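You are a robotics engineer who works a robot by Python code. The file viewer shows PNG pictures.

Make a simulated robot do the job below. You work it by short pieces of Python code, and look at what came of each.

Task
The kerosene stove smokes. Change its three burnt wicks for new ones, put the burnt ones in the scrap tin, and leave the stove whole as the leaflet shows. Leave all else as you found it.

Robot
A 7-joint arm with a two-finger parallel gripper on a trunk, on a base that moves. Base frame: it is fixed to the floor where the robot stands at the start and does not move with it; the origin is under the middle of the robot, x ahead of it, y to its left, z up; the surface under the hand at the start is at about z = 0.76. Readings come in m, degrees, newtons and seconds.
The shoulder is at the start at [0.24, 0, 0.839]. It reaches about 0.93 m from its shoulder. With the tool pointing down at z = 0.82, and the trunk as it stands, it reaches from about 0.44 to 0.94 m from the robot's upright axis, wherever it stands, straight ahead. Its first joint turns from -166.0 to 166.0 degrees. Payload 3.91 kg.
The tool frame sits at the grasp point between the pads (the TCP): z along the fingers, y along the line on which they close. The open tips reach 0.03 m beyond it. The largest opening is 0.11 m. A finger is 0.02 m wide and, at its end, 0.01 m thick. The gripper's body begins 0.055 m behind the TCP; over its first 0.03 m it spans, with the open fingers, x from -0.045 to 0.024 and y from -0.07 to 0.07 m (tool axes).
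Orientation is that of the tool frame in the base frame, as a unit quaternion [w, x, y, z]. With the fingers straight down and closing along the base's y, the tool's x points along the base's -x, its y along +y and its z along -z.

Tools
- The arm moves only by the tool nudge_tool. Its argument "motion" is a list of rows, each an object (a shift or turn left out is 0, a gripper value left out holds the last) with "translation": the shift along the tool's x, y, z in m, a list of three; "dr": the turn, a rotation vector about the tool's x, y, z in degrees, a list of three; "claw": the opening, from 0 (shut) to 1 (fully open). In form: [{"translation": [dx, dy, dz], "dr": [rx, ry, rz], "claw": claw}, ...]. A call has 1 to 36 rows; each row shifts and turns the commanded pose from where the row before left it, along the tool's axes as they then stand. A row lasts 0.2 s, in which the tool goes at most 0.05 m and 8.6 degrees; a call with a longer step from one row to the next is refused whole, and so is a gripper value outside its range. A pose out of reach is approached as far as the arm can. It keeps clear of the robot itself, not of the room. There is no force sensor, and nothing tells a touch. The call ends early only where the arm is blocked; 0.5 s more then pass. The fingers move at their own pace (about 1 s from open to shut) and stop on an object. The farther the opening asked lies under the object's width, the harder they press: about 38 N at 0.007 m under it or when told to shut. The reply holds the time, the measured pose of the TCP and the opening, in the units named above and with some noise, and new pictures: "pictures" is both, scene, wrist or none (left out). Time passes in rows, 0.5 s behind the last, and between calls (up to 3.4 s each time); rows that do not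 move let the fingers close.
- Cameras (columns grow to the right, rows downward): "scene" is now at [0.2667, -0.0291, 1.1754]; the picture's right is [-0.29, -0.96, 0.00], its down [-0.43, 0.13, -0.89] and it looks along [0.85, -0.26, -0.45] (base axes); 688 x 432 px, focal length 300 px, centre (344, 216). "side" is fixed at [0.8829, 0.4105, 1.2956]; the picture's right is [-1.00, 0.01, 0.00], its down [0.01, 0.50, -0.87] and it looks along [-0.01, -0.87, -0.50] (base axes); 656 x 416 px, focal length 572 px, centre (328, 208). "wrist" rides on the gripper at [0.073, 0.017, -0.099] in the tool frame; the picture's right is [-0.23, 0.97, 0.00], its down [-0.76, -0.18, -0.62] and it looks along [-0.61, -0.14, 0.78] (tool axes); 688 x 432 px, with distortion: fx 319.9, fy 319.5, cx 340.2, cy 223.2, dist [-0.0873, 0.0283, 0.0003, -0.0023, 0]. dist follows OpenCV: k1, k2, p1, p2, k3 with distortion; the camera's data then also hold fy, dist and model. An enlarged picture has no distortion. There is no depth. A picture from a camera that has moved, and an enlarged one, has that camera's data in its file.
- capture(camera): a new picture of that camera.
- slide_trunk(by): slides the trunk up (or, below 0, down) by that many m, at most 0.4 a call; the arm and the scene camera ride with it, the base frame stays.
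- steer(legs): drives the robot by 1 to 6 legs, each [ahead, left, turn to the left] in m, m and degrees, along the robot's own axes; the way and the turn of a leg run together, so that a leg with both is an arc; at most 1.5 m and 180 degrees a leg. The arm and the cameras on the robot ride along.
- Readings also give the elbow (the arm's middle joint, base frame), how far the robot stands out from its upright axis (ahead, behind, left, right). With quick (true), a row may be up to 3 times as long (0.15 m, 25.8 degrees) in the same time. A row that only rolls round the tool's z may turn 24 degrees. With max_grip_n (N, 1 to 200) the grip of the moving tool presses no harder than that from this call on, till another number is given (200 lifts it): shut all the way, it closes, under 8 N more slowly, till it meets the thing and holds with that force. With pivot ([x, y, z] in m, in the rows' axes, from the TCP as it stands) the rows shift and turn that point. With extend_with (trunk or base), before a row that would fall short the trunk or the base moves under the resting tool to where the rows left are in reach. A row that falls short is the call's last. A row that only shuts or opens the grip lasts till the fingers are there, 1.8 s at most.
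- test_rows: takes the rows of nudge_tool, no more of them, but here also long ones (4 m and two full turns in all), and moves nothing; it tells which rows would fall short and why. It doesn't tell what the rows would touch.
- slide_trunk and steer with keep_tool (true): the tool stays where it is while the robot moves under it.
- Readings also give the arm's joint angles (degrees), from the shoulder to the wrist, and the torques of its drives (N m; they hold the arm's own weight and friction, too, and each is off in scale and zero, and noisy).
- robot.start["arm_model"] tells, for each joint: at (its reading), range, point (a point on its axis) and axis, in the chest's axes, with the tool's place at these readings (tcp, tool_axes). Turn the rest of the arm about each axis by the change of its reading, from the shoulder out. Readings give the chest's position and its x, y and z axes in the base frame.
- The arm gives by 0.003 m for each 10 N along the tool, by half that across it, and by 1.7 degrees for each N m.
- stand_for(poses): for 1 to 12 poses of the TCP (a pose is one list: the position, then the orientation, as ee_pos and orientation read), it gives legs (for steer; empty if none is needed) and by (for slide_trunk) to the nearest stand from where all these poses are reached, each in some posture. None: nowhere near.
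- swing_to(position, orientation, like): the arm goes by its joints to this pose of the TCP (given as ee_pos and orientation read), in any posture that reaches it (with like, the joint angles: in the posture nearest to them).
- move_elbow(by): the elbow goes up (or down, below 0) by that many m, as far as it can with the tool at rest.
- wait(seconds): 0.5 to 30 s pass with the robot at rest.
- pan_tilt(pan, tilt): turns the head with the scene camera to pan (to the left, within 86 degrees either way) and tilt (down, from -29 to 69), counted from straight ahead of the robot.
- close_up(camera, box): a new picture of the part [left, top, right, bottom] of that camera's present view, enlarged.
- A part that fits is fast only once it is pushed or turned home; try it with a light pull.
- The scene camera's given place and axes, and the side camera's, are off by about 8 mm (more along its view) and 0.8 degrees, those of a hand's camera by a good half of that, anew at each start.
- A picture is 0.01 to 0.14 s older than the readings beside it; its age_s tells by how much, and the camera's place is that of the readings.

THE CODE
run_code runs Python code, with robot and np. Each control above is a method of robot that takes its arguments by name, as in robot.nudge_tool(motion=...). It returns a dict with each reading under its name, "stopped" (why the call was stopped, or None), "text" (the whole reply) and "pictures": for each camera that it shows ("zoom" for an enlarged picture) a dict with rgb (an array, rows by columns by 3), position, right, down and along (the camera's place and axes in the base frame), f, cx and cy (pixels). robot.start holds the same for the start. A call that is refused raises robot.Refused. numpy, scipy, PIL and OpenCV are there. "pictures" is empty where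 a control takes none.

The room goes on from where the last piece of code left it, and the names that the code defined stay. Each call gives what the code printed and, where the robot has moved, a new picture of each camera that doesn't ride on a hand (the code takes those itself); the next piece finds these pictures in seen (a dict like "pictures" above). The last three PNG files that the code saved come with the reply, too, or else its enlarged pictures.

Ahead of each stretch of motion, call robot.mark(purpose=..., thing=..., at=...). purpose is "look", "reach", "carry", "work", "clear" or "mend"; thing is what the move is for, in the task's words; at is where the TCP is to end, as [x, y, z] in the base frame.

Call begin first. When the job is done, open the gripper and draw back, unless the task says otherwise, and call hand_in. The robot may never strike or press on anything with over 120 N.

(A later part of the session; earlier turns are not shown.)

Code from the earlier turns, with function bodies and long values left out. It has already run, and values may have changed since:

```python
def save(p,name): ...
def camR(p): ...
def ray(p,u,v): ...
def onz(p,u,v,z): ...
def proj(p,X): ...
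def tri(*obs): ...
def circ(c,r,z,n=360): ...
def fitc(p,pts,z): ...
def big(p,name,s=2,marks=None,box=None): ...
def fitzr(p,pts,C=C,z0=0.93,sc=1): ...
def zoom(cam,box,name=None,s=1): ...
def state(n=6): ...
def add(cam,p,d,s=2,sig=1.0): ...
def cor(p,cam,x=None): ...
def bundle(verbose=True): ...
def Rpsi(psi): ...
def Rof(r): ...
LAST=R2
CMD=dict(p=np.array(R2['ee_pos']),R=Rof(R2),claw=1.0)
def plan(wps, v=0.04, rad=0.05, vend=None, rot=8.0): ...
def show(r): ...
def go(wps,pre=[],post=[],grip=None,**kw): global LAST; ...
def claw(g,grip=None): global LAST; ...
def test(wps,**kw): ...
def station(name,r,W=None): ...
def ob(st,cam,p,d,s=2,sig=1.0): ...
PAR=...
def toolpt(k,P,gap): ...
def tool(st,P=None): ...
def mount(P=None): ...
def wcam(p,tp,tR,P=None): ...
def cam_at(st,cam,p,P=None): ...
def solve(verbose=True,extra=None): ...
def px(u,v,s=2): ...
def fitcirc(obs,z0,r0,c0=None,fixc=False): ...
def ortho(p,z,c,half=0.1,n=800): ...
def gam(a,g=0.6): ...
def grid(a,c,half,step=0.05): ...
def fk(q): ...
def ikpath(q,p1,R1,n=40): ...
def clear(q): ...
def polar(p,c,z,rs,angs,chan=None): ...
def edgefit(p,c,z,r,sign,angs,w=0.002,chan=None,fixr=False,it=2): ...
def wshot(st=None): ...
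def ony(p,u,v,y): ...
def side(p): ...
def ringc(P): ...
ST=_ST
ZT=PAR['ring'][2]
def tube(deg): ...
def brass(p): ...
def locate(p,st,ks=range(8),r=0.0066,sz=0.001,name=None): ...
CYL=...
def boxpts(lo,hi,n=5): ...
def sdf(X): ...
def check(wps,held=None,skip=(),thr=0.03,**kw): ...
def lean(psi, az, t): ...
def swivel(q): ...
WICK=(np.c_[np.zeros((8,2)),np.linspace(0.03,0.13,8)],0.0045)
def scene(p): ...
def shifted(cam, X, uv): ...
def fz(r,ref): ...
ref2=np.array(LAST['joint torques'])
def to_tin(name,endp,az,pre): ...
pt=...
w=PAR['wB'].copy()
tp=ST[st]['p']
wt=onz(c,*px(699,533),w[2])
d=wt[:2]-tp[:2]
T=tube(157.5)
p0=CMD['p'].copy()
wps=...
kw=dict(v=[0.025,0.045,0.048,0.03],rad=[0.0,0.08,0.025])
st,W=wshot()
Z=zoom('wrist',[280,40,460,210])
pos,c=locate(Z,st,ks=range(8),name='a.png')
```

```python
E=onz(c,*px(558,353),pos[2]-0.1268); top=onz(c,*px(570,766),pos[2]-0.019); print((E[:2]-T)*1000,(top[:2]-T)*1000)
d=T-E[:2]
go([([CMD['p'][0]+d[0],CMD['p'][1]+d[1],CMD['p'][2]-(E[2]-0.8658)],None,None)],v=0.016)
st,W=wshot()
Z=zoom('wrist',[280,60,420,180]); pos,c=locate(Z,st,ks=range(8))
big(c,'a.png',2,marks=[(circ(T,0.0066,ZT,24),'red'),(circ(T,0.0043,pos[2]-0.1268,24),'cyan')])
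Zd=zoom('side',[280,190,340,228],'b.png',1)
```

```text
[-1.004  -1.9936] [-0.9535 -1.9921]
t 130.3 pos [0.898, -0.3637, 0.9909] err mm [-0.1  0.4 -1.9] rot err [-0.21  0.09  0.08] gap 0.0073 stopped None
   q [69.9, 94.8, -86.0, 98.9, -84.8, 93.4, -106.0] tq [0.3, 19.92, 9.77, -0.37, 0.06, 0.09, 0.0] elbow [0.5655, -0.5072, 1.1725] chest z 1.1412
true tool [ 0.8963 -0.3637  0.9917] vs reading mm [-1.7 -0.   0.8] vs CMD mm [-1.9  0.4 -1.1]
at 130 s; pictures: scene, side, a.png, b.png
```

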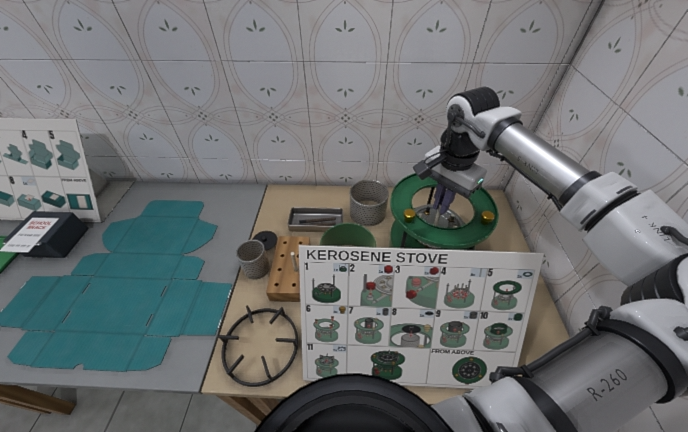

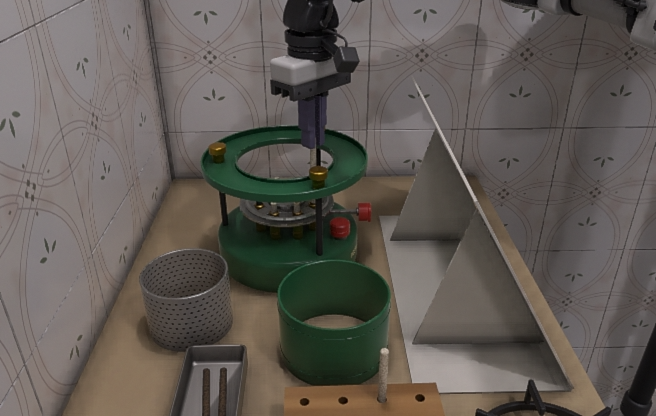

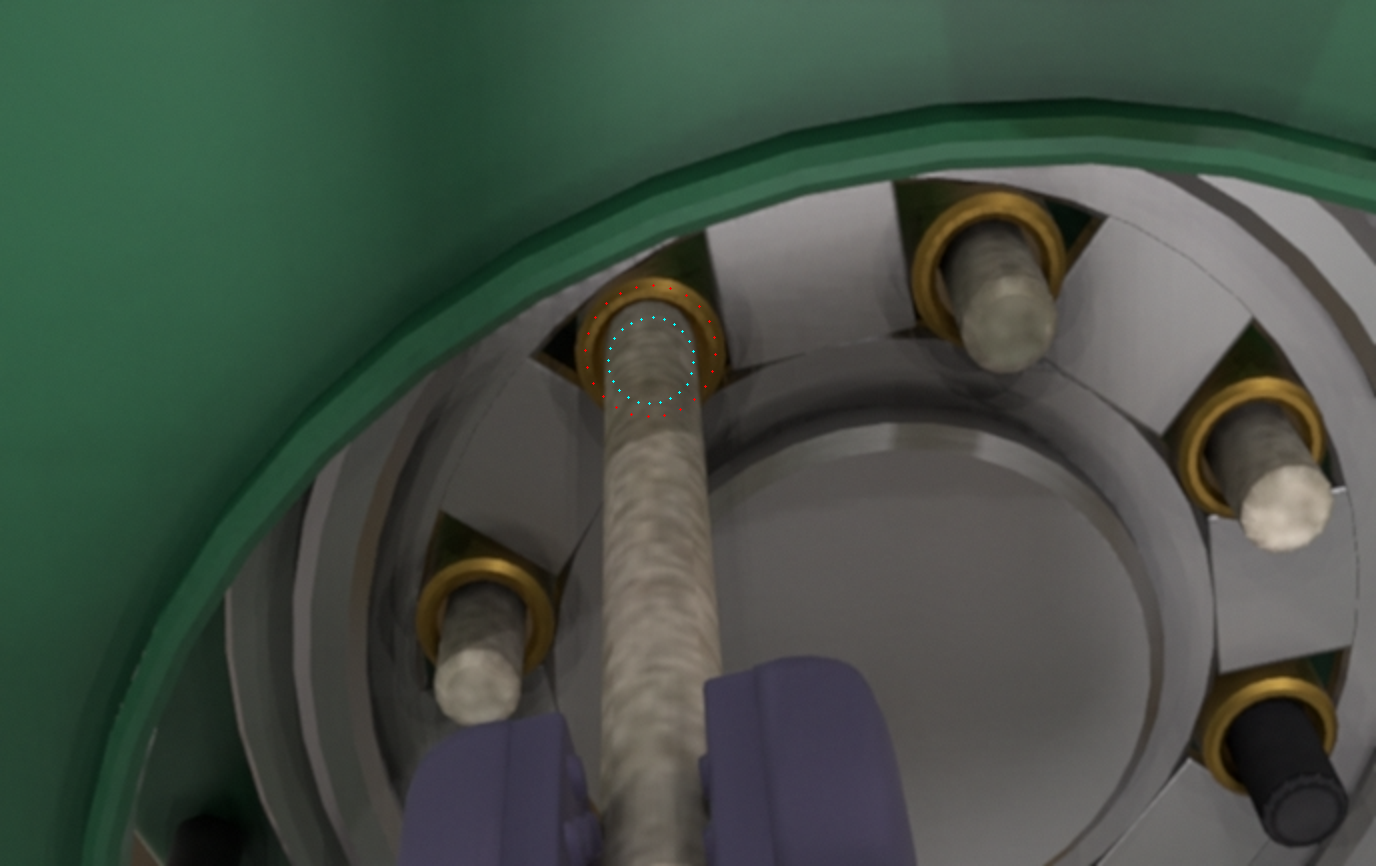

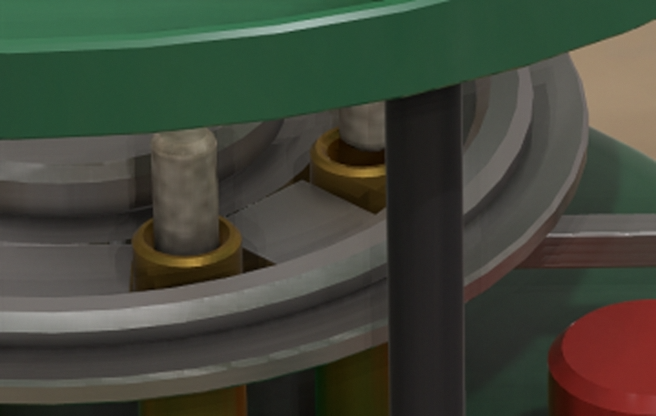

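```python
go([(CMD['p']+[0.0012,-0.0010,-0.0008],None,None)])
st,W=wshot()
Z=zoom('wrist',[280,60,420,180]); pos,c=locate(Z,st,ks=range(8))
big(c,'a.png',2,marks=[(circ(T,0.0066,ZT,24),'red'),(circ(T,0.0043,pos[2]-0.1268,24),'cyan')],box=(200,80,500,280))
Zd=zoom('side',[280,190,340,228],'b.png',1)
```

```text
t 130.8 pos [0.8985, -0.3645, 0.9918] err mm [-0.8  0.6 -0.2] rot err [-0.21  0.09  0.23] gap 0.0073 stopped None
   q [69.6, 94.8, -86.1, 98.4, -84.8, 93.4, -106.3] tq [0.02, 19.96, 9.76, -0.96, 0.05, 0.15, -0.04] elbow [0.5681, -0.506, 1.1752] chest z 1.1412
true tool [ 0.8982 -0.3644  0.992 ] vs reading mm [-0.3  0.1  0.2] vs CMD mm [-1.1  0.8  0. ]
at 131 s; pictures: scene, side, a.png, b.png
```

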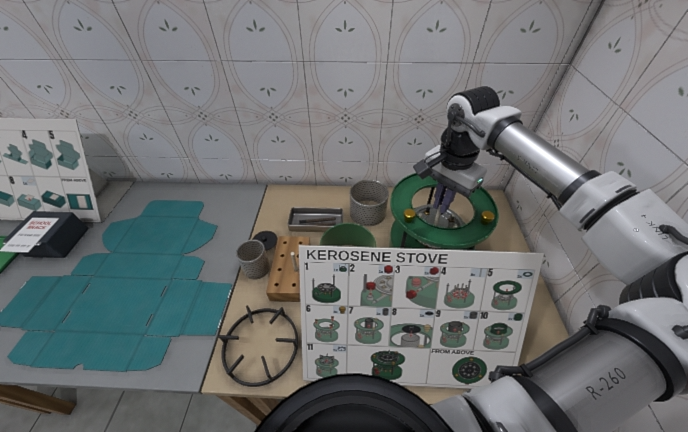

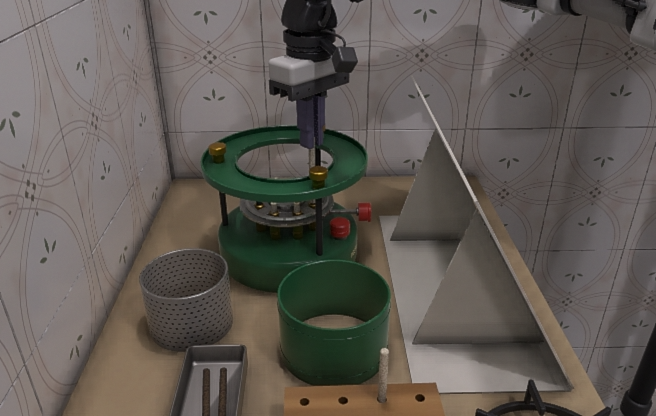

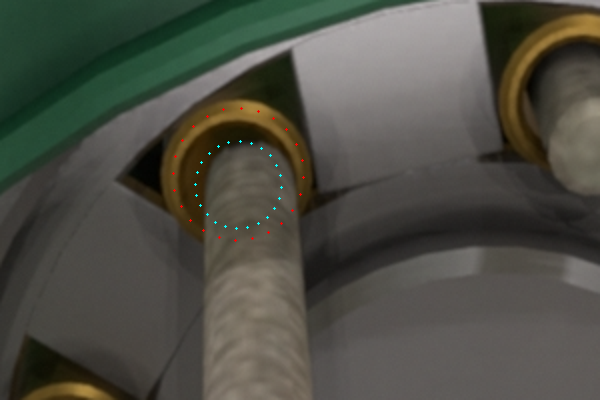

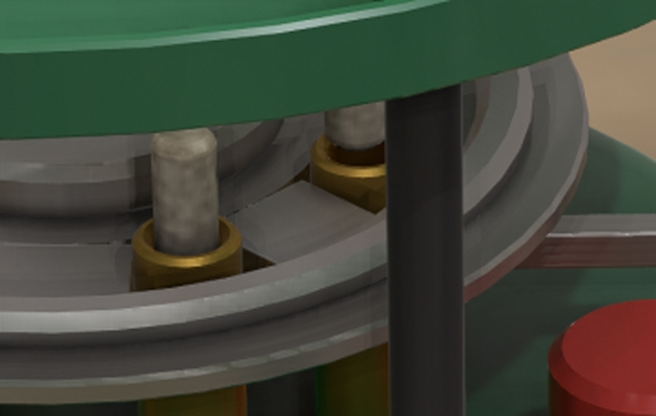

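```python
robot.mark(purpose='work',thing='second new wick, pushed home in its tube',at=[T[0],T[1],0.897])
ref3=np.array(LAST['joint torques']); p0=CMD['p']+[-0.0004,-0.0006,0]
r=go([(p0+[0,0,-0.009],None,None)],v=0.004); f=fz(r,ref3); print('force',f)
assert f>-4
r=go([([p0[0],p0[1],0.907],None,None),([p0[0],p0[1],0.8945],None,None)],v=[0.02,0.005],rad=0.0); print('press',fz(r,ref2),clear(r['joint angles']))
st,W=wshot()
Z=zoom('wrist',[190,100,510,320]); pos,c=locate(Z,st,ks=[0,1,5,6],name='a.png')
Zd=zoom('side',[280,190,340,228],'b.png',1)
```

```text
t 131.9 pos [0.8978, -0.365, 0.982] err mm [-1.1  0.7 -1. ] rot err [-0.32  0.13  0.23] gap 0.0073 stopped None
   q [69.7, 94.2, -86.8, 98.6, -85.6, 92.7, -106.2] tq [-0.09, 19.94, 9.93, -0.41, -0.03, 0.03, 0.02] elbow [0.5656, -0.507, 1.1694] chest z 1.1412
force 0.2
t 133.7 pos [0.8981, -0.3642, 0.8965] err mm [-0.8  1.5  2. ] rot err [-0.27  0.24  0.08] gap 0.0077 stopped None
   q [69.5, 88.3, -94.4, 98.7, -92.6, 86.3, -105.9] tq [-2.84, 16.89, 8.6, 1.15, 0.37, -0.84, -0.05] elbow [0.5642, -0.5076, 1.1273] chest z 1.1413
press -6.8 (np.float64(0.084), array([ 0.5706, -0.5067,  1.1256]))
true tool [ 0.8975 -0.3646  0.8971] vs reading mm [-0.6 -0.4  0.6] vs CMD mm [-1.4  1.1  2.6]
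at 134 s; pictures: scene, side, a.png, b.png
```

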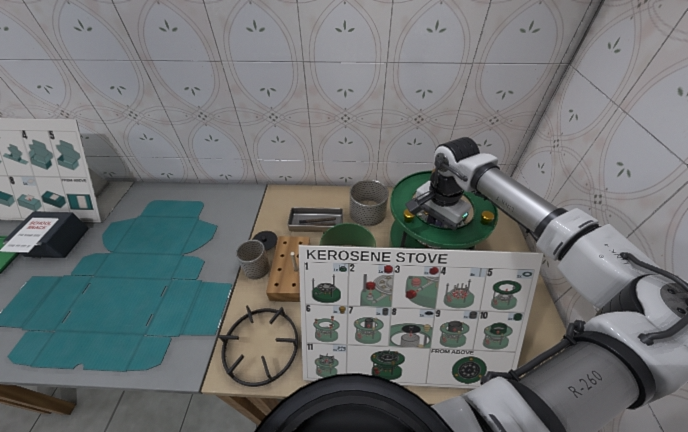

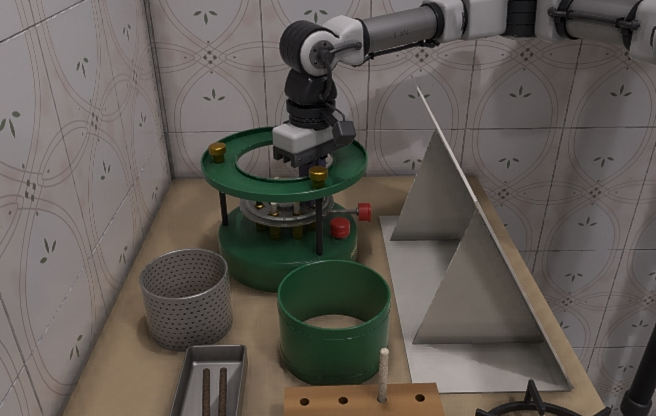

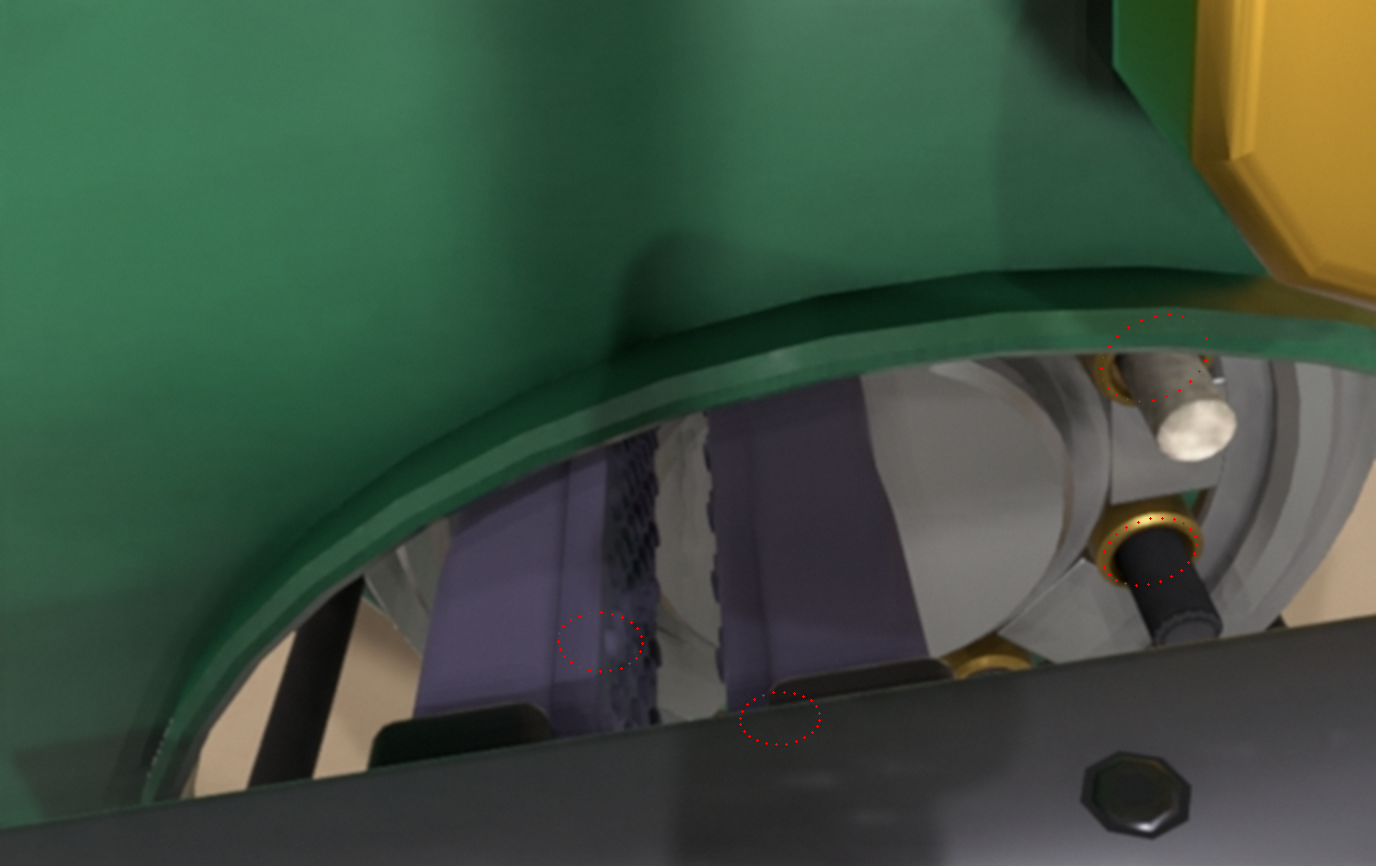

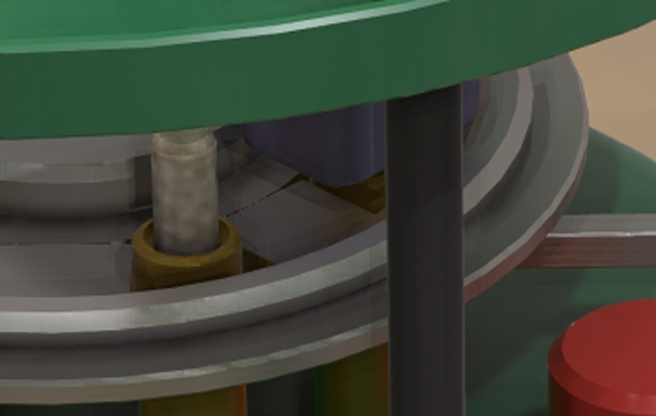

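```python
robot.mark(purpose='clear',thing='second new wick',at=[T[0],T[1],0.935])
go([(CMD['p']+[0,0,0.002],None,None)])
claw(0.18)
T=tube(22.5)
robot.mark(purpose='reach',thing='third burnt wick',at=[T[0],T[1],0.8975])
p0=CMD['p'].copy()
wps=[([p0[0],p0[1],0.935],None,None),([0.94,-0.375,0.955],-108,0.19),([T[0]-0.001,T[1]-0.001,0.95],-170,None),([T[0]-0.0005,T[1]-0.001,0.928],None,None)]
kw=dict(v=[0.025,0.03,0.03,0.02],rad=[0.012,0.03,0.01],rot=8.4)
check(wps,skip=[('fing','plate')],**kw)
go(wps,**kw)
print(clear(LAST['joint angles']),swivel(LAST['joint angles']))
st,W=wshot()
Z=zoom('wrist',[190,70,510,300]); pos,c=locate(Z,st,ks=[1,2,3,4,5,6,7],name='a.png')
Zd=zoom('side',[195,90,345,240],'b.png',2)
```

```text
t 134.3 pos [0.8981, -0.3643, 0.8965] err mm [-0.8  1.4  0. ] rot err [-0.21  0.09  0.08] gap 0.0077 stopped None
   q [69.6, 88.3, -94.3, 98.8, -92.5, 86.2, -106.0] tq [-1.79, 18.77, 11.13, 1.52, 0.51, -0.95, 0.01] elbow [0.5642, -0.5076, 1.1273] chest z 1.1411
t 135.2 pos [0.8985, -0.364, 0.8954] err mm [-0.4  1.7 -1.1] rot err [-0.11  0.04  0.08] gap 0.0198 stopped None
   q [69.5, 88.2, -94.2, 98.7, -92.5, 86.1, -105.9] tq [1.07, 19.48, 10.14, 0.92, 0.08, 0.09, -0.01] elbow [0.5666, -0.5082, 1.1265] chest z 1.1412
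19 rows; end q [ 58.  92. -93.  80. -88.  88.  12.] {('body', 'plate'): (0.028, 0), ('body', 'N120'): (0.021, 0)}
every row is in reach
t 139.5 pos [0.9789, -0.3666, 0.928] err mm [-1.2 -0.2  0. ] rot err [ 0.02 -0.23  0.33] gap 0.0205 stopped None
   q [57.5, 91.1, -92.8, 79.7, -88.5, 87.3, 11.7] tq [-0.11, 23.58, 9.64, -0.35, 0.12, 0.16, 0.01] elbow [0.6327, -0.469, 1.1459] chest z 1.1435
(np.float64(0.112), array([ 0.6347, -0.4665,  1.1441])) 2.8
true tool [ 0.9794 -0.3657  0.9289] vs reading mm [0.5 0.9 0.9] vs CMD mm [-0.7  0.7  0.9]
at 139 s; pictures: scene, side, a.png, b.png
```

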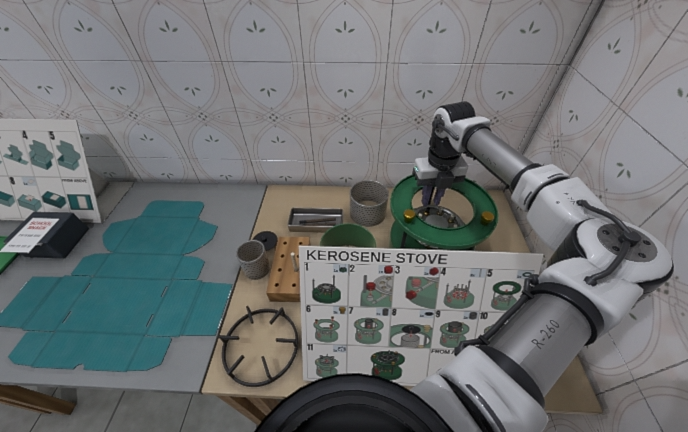

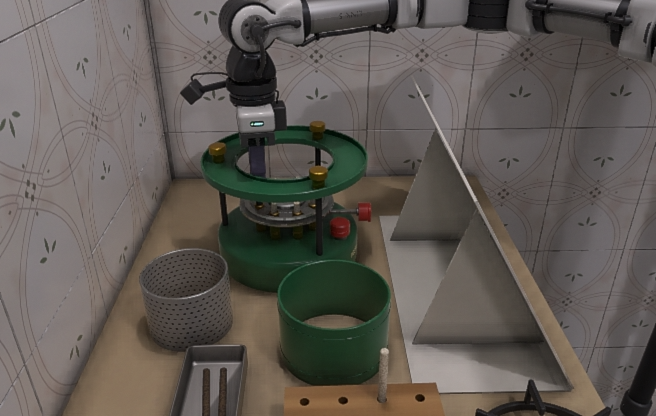

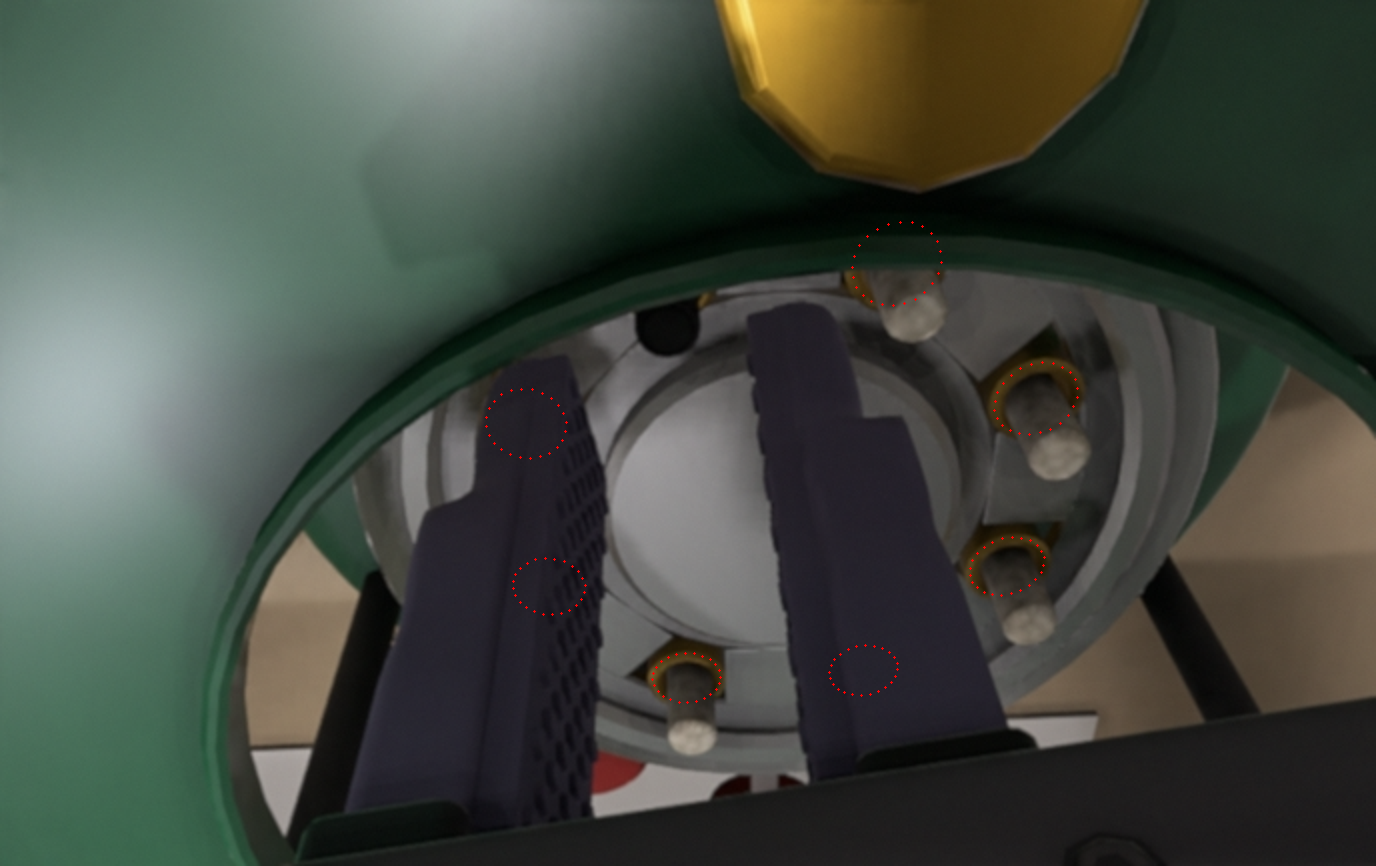

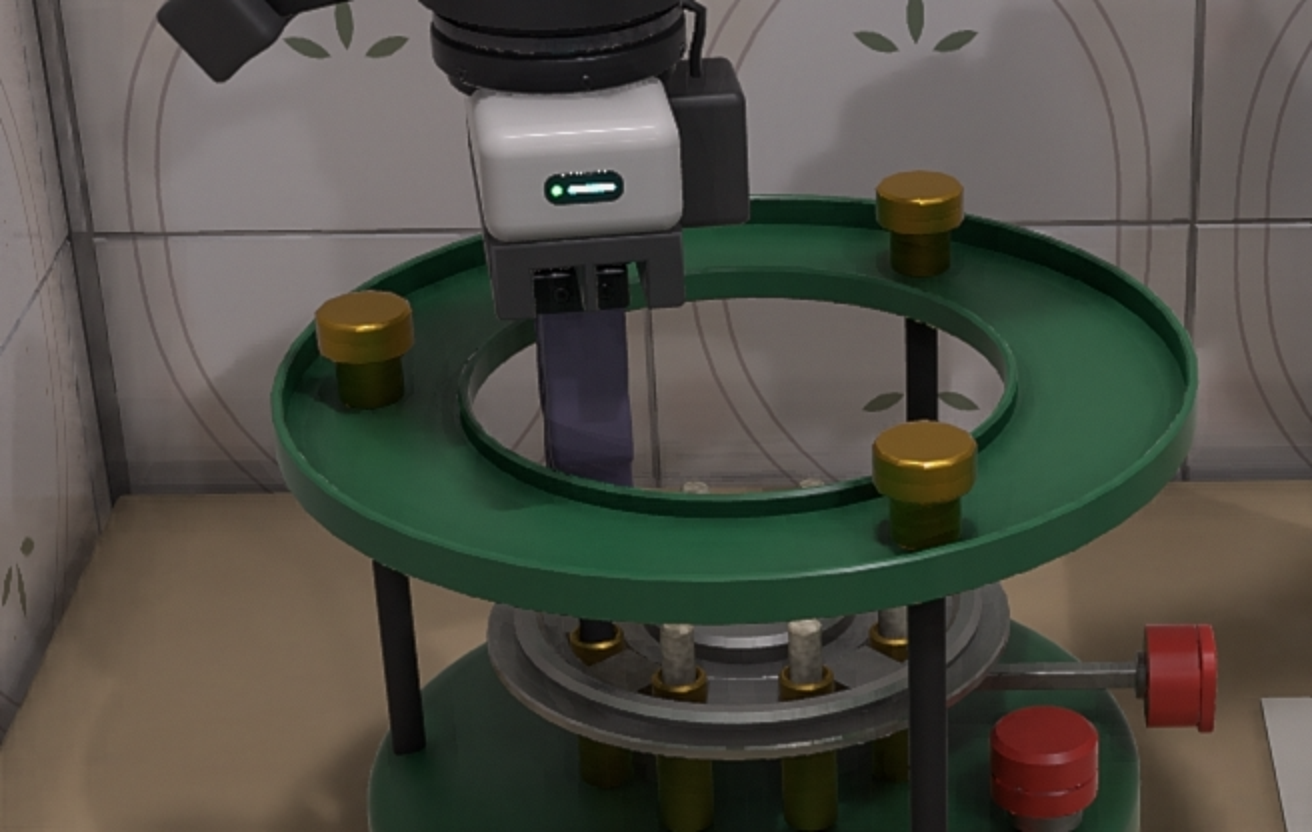

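```python
print(onz(c,*px(668,326),0.8795),T)
go([([CMD['p'][0]+0.0008,CMD['p'][1]+0.0002,0.8978],None,None)],v=0.015)
print(clear(LAST['joint angles']))
claw(0.0,grip=25)
robot.mark(purpose='work',thing='third burnt wick, pulled out of its tube',at=[T[0],T[1],1.01])
p0=CMD['p'].copy()
go([(p0+[0,0,0.11],None,None)],v=0.028)
pt,cl=to_tin('third burnt wick',[1.037,-0.115,0.773],94,[(p0+[0,0,0.21],-155,None),([1.0,-0.17,1.10],lean(-115,96,14),None)])
```

```text
[ 0.981  -0.3653  0.8795] [ 0.9806 -0.3654]
t 140.4 pos [0.9804, -0.3653, 0.8977] err mm [-0.5  0.9 -0.1] rot err [ 0.01 -0.11  0.33] gap 0.0205 stopped None
   q [57.3, 88.9, -94.7, 79.3, -90.3, 85.0, 11.6] tq [0.87, 22.79, 9.03, 0.69, -0.08, 0.05, -0.01] elbow [0.634, -0.4655, 1.1322] chest z 1.1434
(np.float64(0.092), array([ 0.6355, -0.4657,  1.1292]))
t 141.3 pos [0.9803, -0.3653, 0.8976] err mm [-0.6  0.9 -0.2] rot err [ 0.01 -0.11  0.33] gap 0.0079 stopped None
   q [57.3, 88.9, -94.7, 79.3, -90.3, 85.0, 11.6] tq [0.05, 22.86, 9.34, 0.52, 0.02, 0.11, 0.03] elbow [0.634, -0.4655, 1.1322] chest z 1.1434
t 142.7 pos [0.9823, -0.3649, 1.0093] err mm [1.4 1.3 1.5] rot err [ 0.02 -0.23  0.33] gap 0.0077 stopped None
   q [56.9, 97.6, -87.7, 78.1, -83.1, 93.6, 11.1] tq [0.19, 23.38, 9.3, -1.39, 0.07, 0.12, -0.03] elbow [0.6353, -0.4643, 1.1827] chest z 1.1379
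15 rows; end q [  -3.   93. -113.   50. -103.  106.  -41.] {}
every row is in reach
t 146.3 pos [1.0296, -0.0271, 0.9088] err mm [-1.2 -0.5  0.7] rot err [ 0.08 -0.29  0.12] gap 0.0077 stopped None
   q [-3.8, 95.5, -118.5, 50.7, -96.6, 103.4, -39.5] tq [0.25, 27.22, 4.9, -3.74, -0.87, 0.55, 0.01] elbow [0.7708, -0.1289, 1.1535] chest z 1.139
(np.float64(0.127), array([ 0.7675, -0.1266,  1.1567])) 28.2
at 146 s; pictures: scene, side, a.png
```

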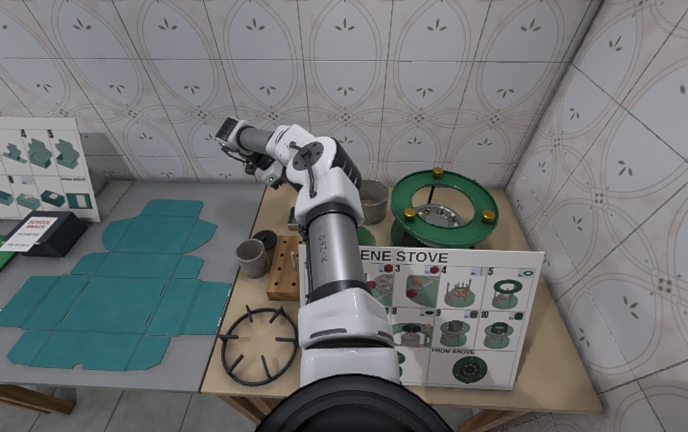

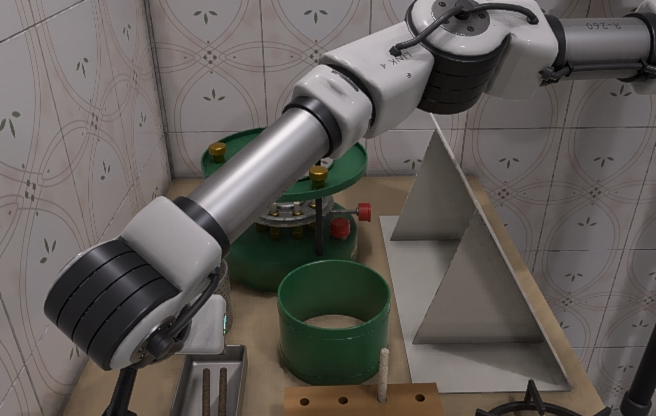

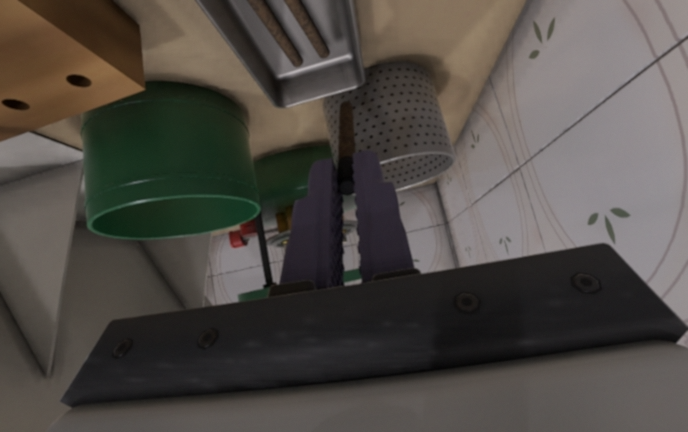

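```python
go([(pt,None,None)],v=0.02)
print(clear(LAST['joint angles']))
robot.mark(purpose='clear',thing='third burnt wick',at=pt.round(3).tolist())
claw(0.22)
st,W=wshot(); big(W,'b.png',1)
w=PAR['wA'].copy()
robot.mark(purpose='reach',thing='third new wick',at=[w[0],w[1],0.892])
wps=[([0.96,-0.03,0.94],lean(-102,94,22),0.2),([w[0]+0.002,w[1]-0.001,0.96],-125,None),([w[0]+0.002,w[1]-0.001,0.918],None,None)]
kw=dict(v=[0.04,0.04,0.02],rad=[0.04,0.025])
check(wps,thr=0.05,**kw); go(wps,**kw)
print(clear(LAST['joint angles']),swivel(LAST['joint angles']))
st,W=wshot(); Z=zoom('wrist',[280,90,410,205]); c=cam_at(st,'wrist',Z); tp=ST[st]['p']
big(c,'a.png',2,marks=[(circ(tp,0.0045,w[2],24),'red'),(circ(tp,0.0052,0.8046,24),'cyan')])
```

```text
t 147.2 pos [1.0273, -0.026, 0.8686] err mm [-3.5  0.6  0.5] rot err [ 0.19 -0.33  0.22] gap 0.0077 stopped None
   q [-5.1, 91.7, -119.8, 48.2, -97.7, 100.8, -38.8] tq [0.33, 27.93, 5.05, -3.38, -0.79, 0.57, 0.04] elbow [0.7668, -0.1195, 1.1297] chest z 1.139
(np.float64(0.105), array([ 0.7666, -0.1189,  1.1321]))
t 148.0 pos [1.0272, -0.0259, 0.8686] err mm [-3.6  0.7  0.5] rot err [ 0.19 -0.33  0.22] gap 0.0249 stopped None
   q [-5.1, 91.7, -119.7, 48.2, -97.8, 100.8, -38.8] tq [0.07, 27.04, 5.05, -3.77, -0.72, 0.63, 0.05] elbow [0.7632, -0.1237, 1.1324] chest z 1.139
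10 rows; end q [ 38.  98. -98. 116. -86.  79.  23.] {('fing', 'wA'): (0.013, 9), ('body', 'leaftop'): (0.046, 9)}
every row is in reach
t 150.5 pos [0.8206, -0.0327, 0.9179] err mm [-3.3  0.3 -0.1] rot err [ 0.06 -0.36  0.44] gap 0.0215 stopped None
   q [37.3, 99.0, -98.0, 116.9, -85.7, 78.8, 23.1] tq [0.45, 17.04, 9.14, -0.54, -0.06, 0.11, -0.05] elbow [0.714, -0.371, 1.1895] chest z 1.139
(np.float64(0.127), array([ 0.7159, -0.3697,  1.1904])) 11.8
at 150 s; pictures: scene, side, b.png, a.png
```

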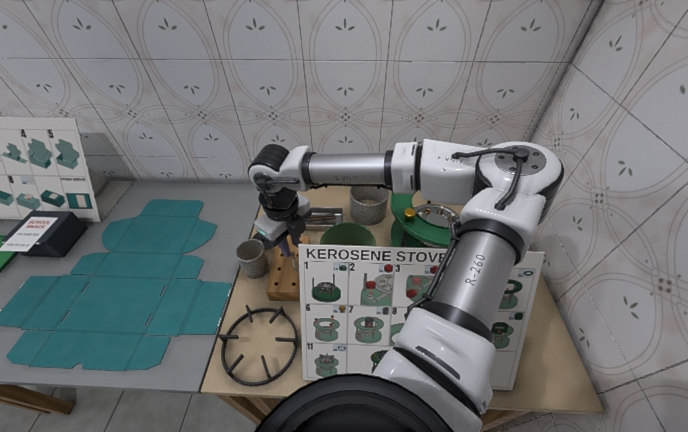

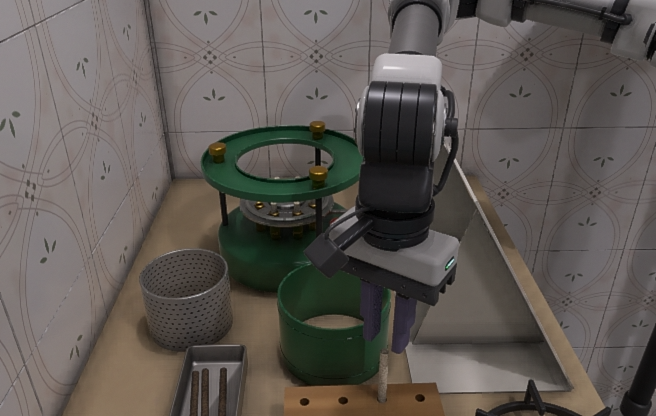

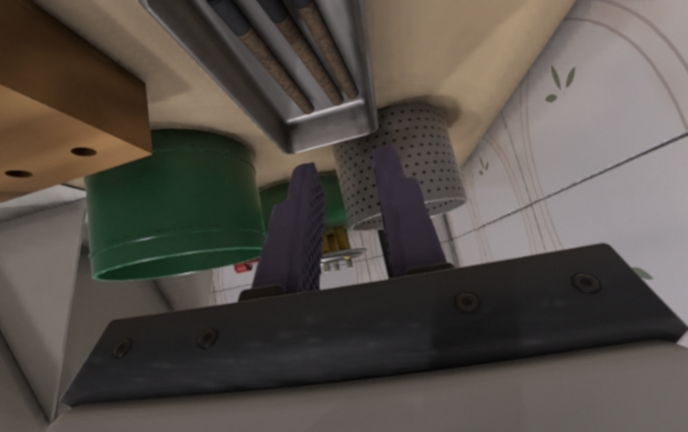

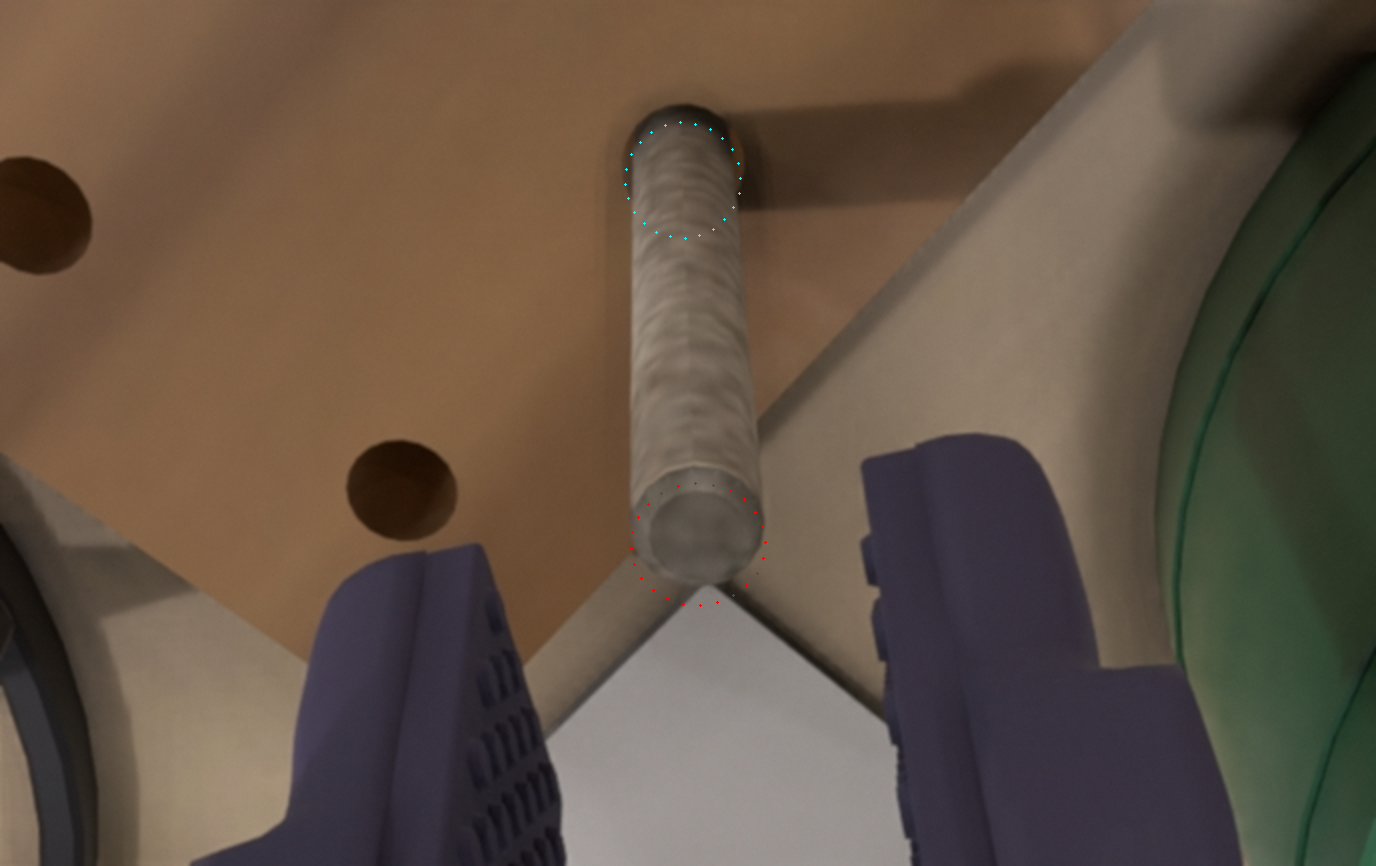

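```python
wt=onz(c,*px(698,537),w[2]); d=wt[:2]-tp[:2]; print(wt,d)
go([(np.r_[CMD['p'][:2]+d,0.8922],None,0.15)],v=0.014)
claw(0.0,grip=25)
T=tube(22.5)
robot.mark(purpose='carry',thing='third new wick, into the empty tube',at=[T[0],T[1],0.897])
p0=CMD['p'].copy()
wps=[(p0+[0,0,0.05],None,None),([p0[0]+0.02,p0[1]-0.03,1.10],-135,None),([T[0]+0.0003,T[1]-0.0008,1.11],-170,None),([T[0]+0.0003,T[1]-0.0008,1.02],None,None)]
kw=dict(v=[0.025,0.045,0.048,0.03],rad=[0.0,0.08,0.025])
CYL.pop('wA')
check(wps,held=WICK,skip=[('held','block'),('held','table'),('held','plate')],**kw)
go(wps,**kw)
print(clear(LAST['joint angles']),swivel(LAST['joint angles']))
st,W=wshot()
Z=zoom('wrist',[280,40,460,210]); pos,c=locate(Z,st,ks=range(8),name='a.png')
Zs=zoom('scene',[400,170,470,230],'c.png',2)
```

```text
[ 0.821  -0.0323  0.8743] [0.0004 0.0004]
t 151.4 pos [0.8209, -0.0324, 0.8907] err mm [-3.5  0.2 -1.5] rot err [-0.25 -0.26  0.44] gap 0.0168 stopped None
   q [36.7, 97.2, -100.9, 116.5, -88.6, 77.1, 23.4] tq [0.34, 17.89, 9.62, -0.11, -0.06, 0.01, 0.02] elbow [0.7194, -0.3696, 1.1764] chest z 1.139
t 152.4 pos [0.8209, -0.0324, 0.8908] err mm [-3.5  0.2 -1.4] rot err [-0.1  -0.31  0.44] gap 0.008 stopped None
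   q [36.7, 97.2, -100.9, 116.5, -88.6, 77.0, 23.4] tq [0.39, 17.39, 8.98, -0.21, 0.04, 0.03, -0.01] elbow [0.7194, -0.3696, 1.1764] chest z 1.139
16 rows; end q [ 57. 102. -92.  78. -78.  91.  10.] {}
every row is in reach
t 156.1 pos [0.9801, -0.3636, 1.0201] err mm [-0.8  2.6  0.1] rot err [ 0.12 -0.1   0.44] gap 0.008 stopped None
   q [56.9, 102.1, -91.8, 78.1, -77.8, 90.7, 10.5] tq [-0.06, 22.74, 9.42, -1.97, 0.04, 0.01, 0.04] elbow [0.6294, -0.4587, 1.2134] chest z 1.1391
(np.float64(0.189), array([ 0.6334, -0.4577,  1.2133])) 9.1
true tool [ 0.9798 -0.3634  1.0203] vs reading mm [-0.3  0.2  0.2] vs CMD mm [-1.   2.8  0.3]
at 156 s; pictures: scene, side, a.png, c.png
```

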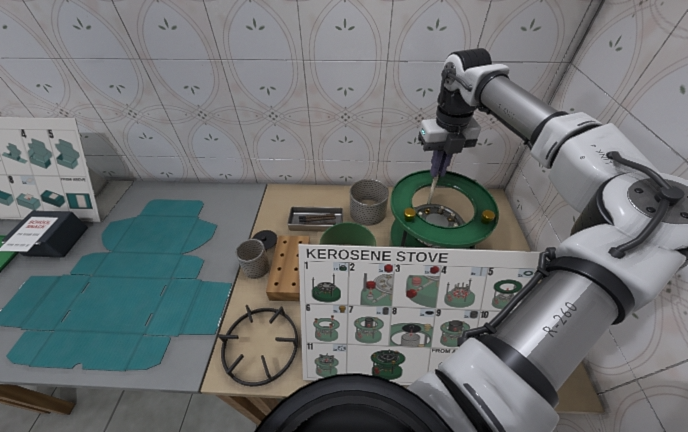

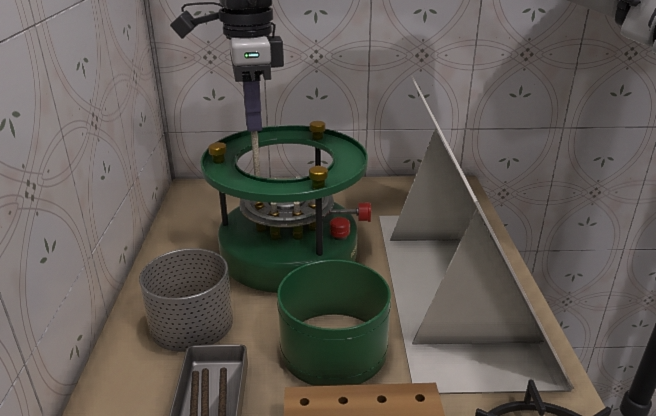

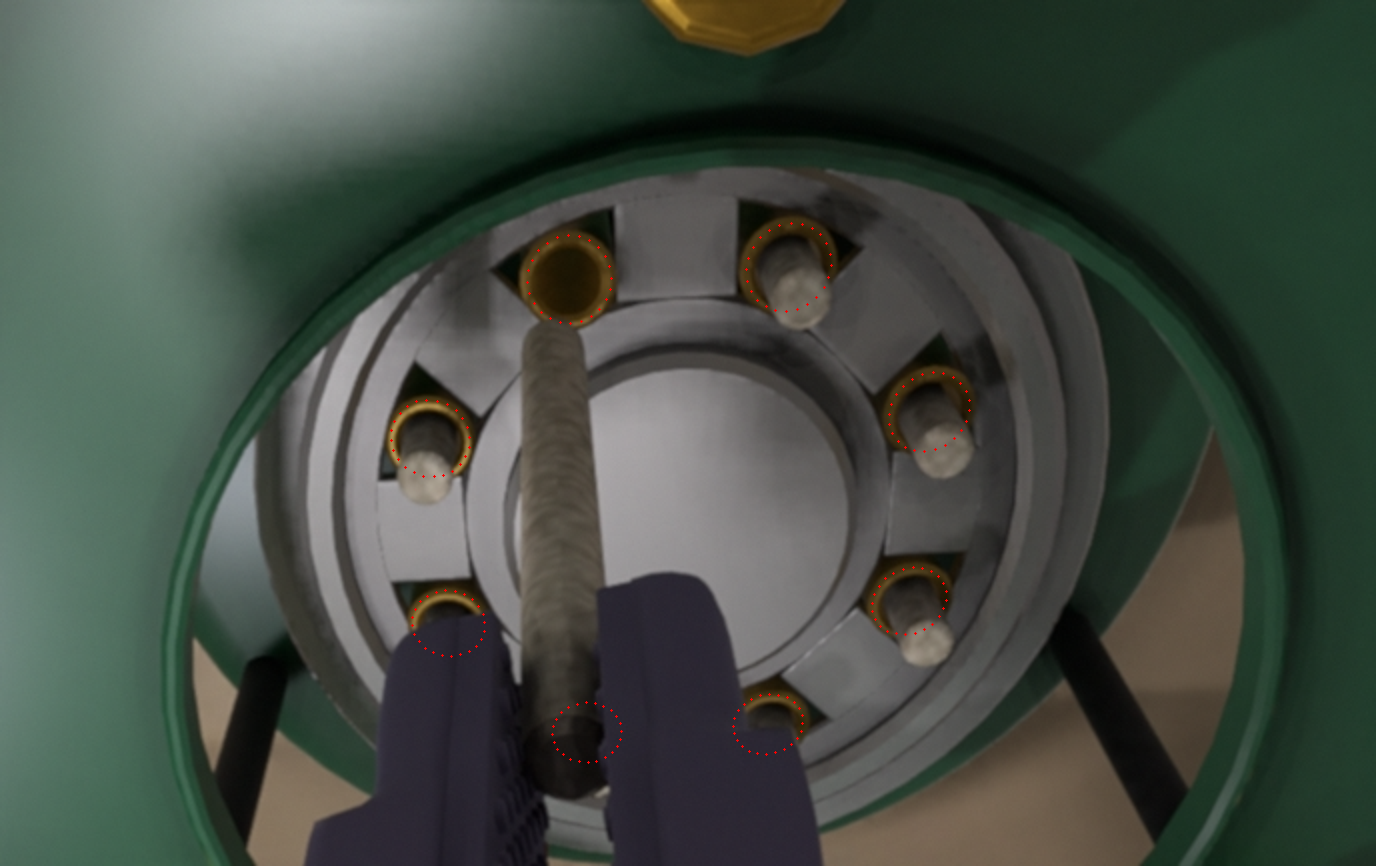

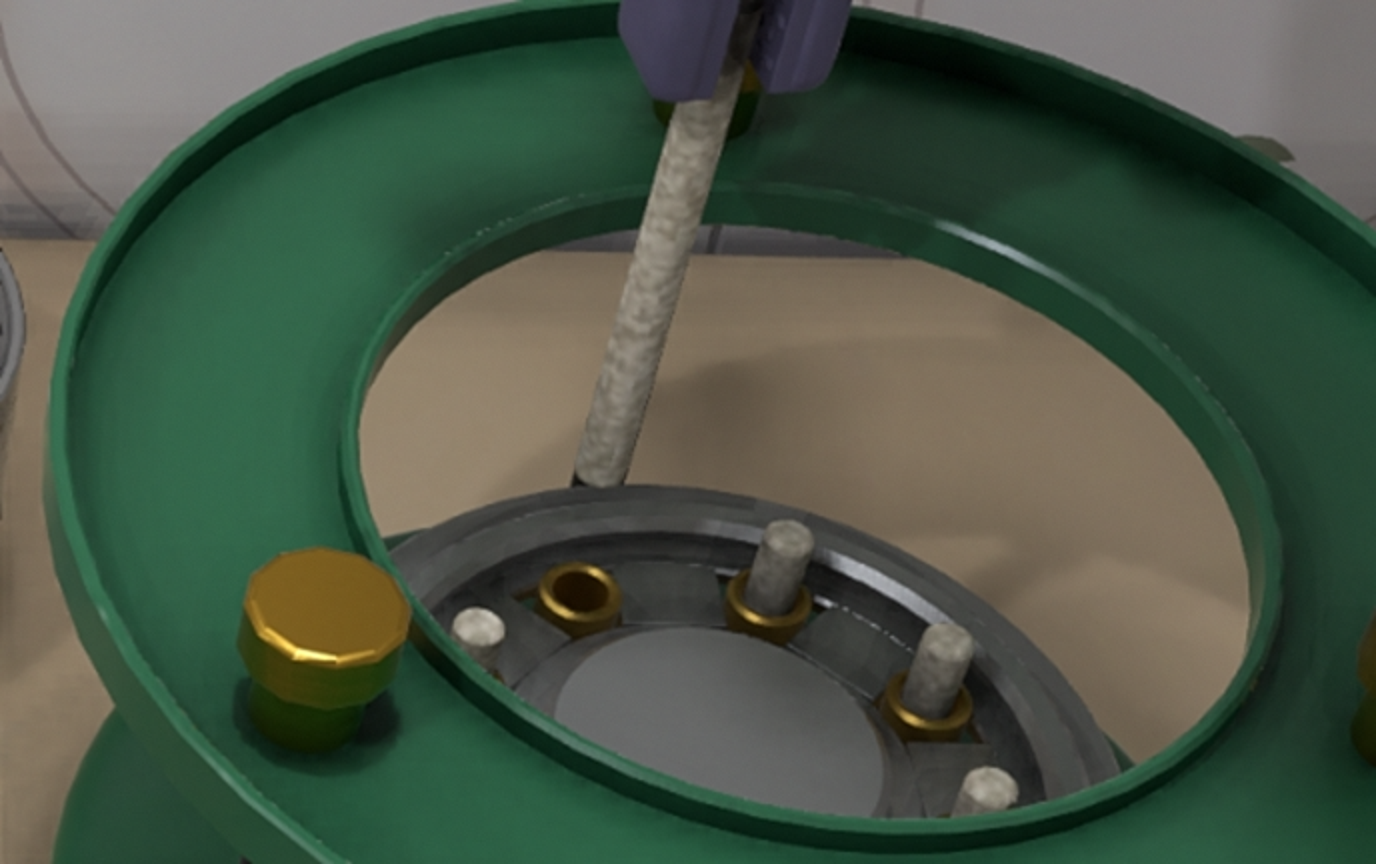

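```python
cs,d0=shifted(scene(Zs),[*T,ZT],px(581,592))
E,res=tri((c,*px(553,350)),(cs,*px(601,468))); print(E,res,(E[:2]-T)*1000,'below TCP',pos[2]-E[2])
E=onz(c,*px(553,350),pos[2]-0.1265); print((E[:2]-T)*1000)
d=(T-E[:2])*0.85
go([([CMD['p'][0]+d[0],CMD['p'][1]+d[1],CMD['p'][2]-(E[2]-0.8660)],None,None)],v=0.016)
st,W=wshot()
Z=zoom('wrist',[280,60,420,180]); pos,c=locate(Z,st,ks=range(8))
big(c,'a.png',2,marks=[(circ(T,0.0066,ZT,24),'red'),(circ(T,0.0043,pos[2]-0.1265,24),'cyan')],box=(200,80,500,280))
Zd=zoom('side',[235,190,295,228],'b.png',1)
Zs=zoom('scene',[410,190,450,220],'c.png',1)
```

```text
[ 0.9805 -0.3626  0.8946] [1.3603791869204464e-05, 1.3603791869124934e-05] [-0.1252  2.806 ] below TCP 0.12566925101280735
[-0.4027  2.7975]
t 157.0 pos [0.9806, -0.3669, 0.9914] err mm [-0.6  1.6 -0.8] rot err [ 0.12 -0.1   0.44] gap 0.008 stopped None
   q [57.2, 100.1, -93.5, 78.7, -79.5, 88.5, 10.5] tq [1.09, 22.44, 9.39, -2.35, -0.11, 0.0, -0.01] elbow [0.6302, -0.4638, 1.1996] chest z 1.139
true tool [ 0.9799 -0.3664  0.9914] vs reading mm [-0.7  0.5  0. ] vs CMD mm [-1.3  2.2 -0.8]
at 157 s; pictures: scene, side, a.png, b.png, c.png
```

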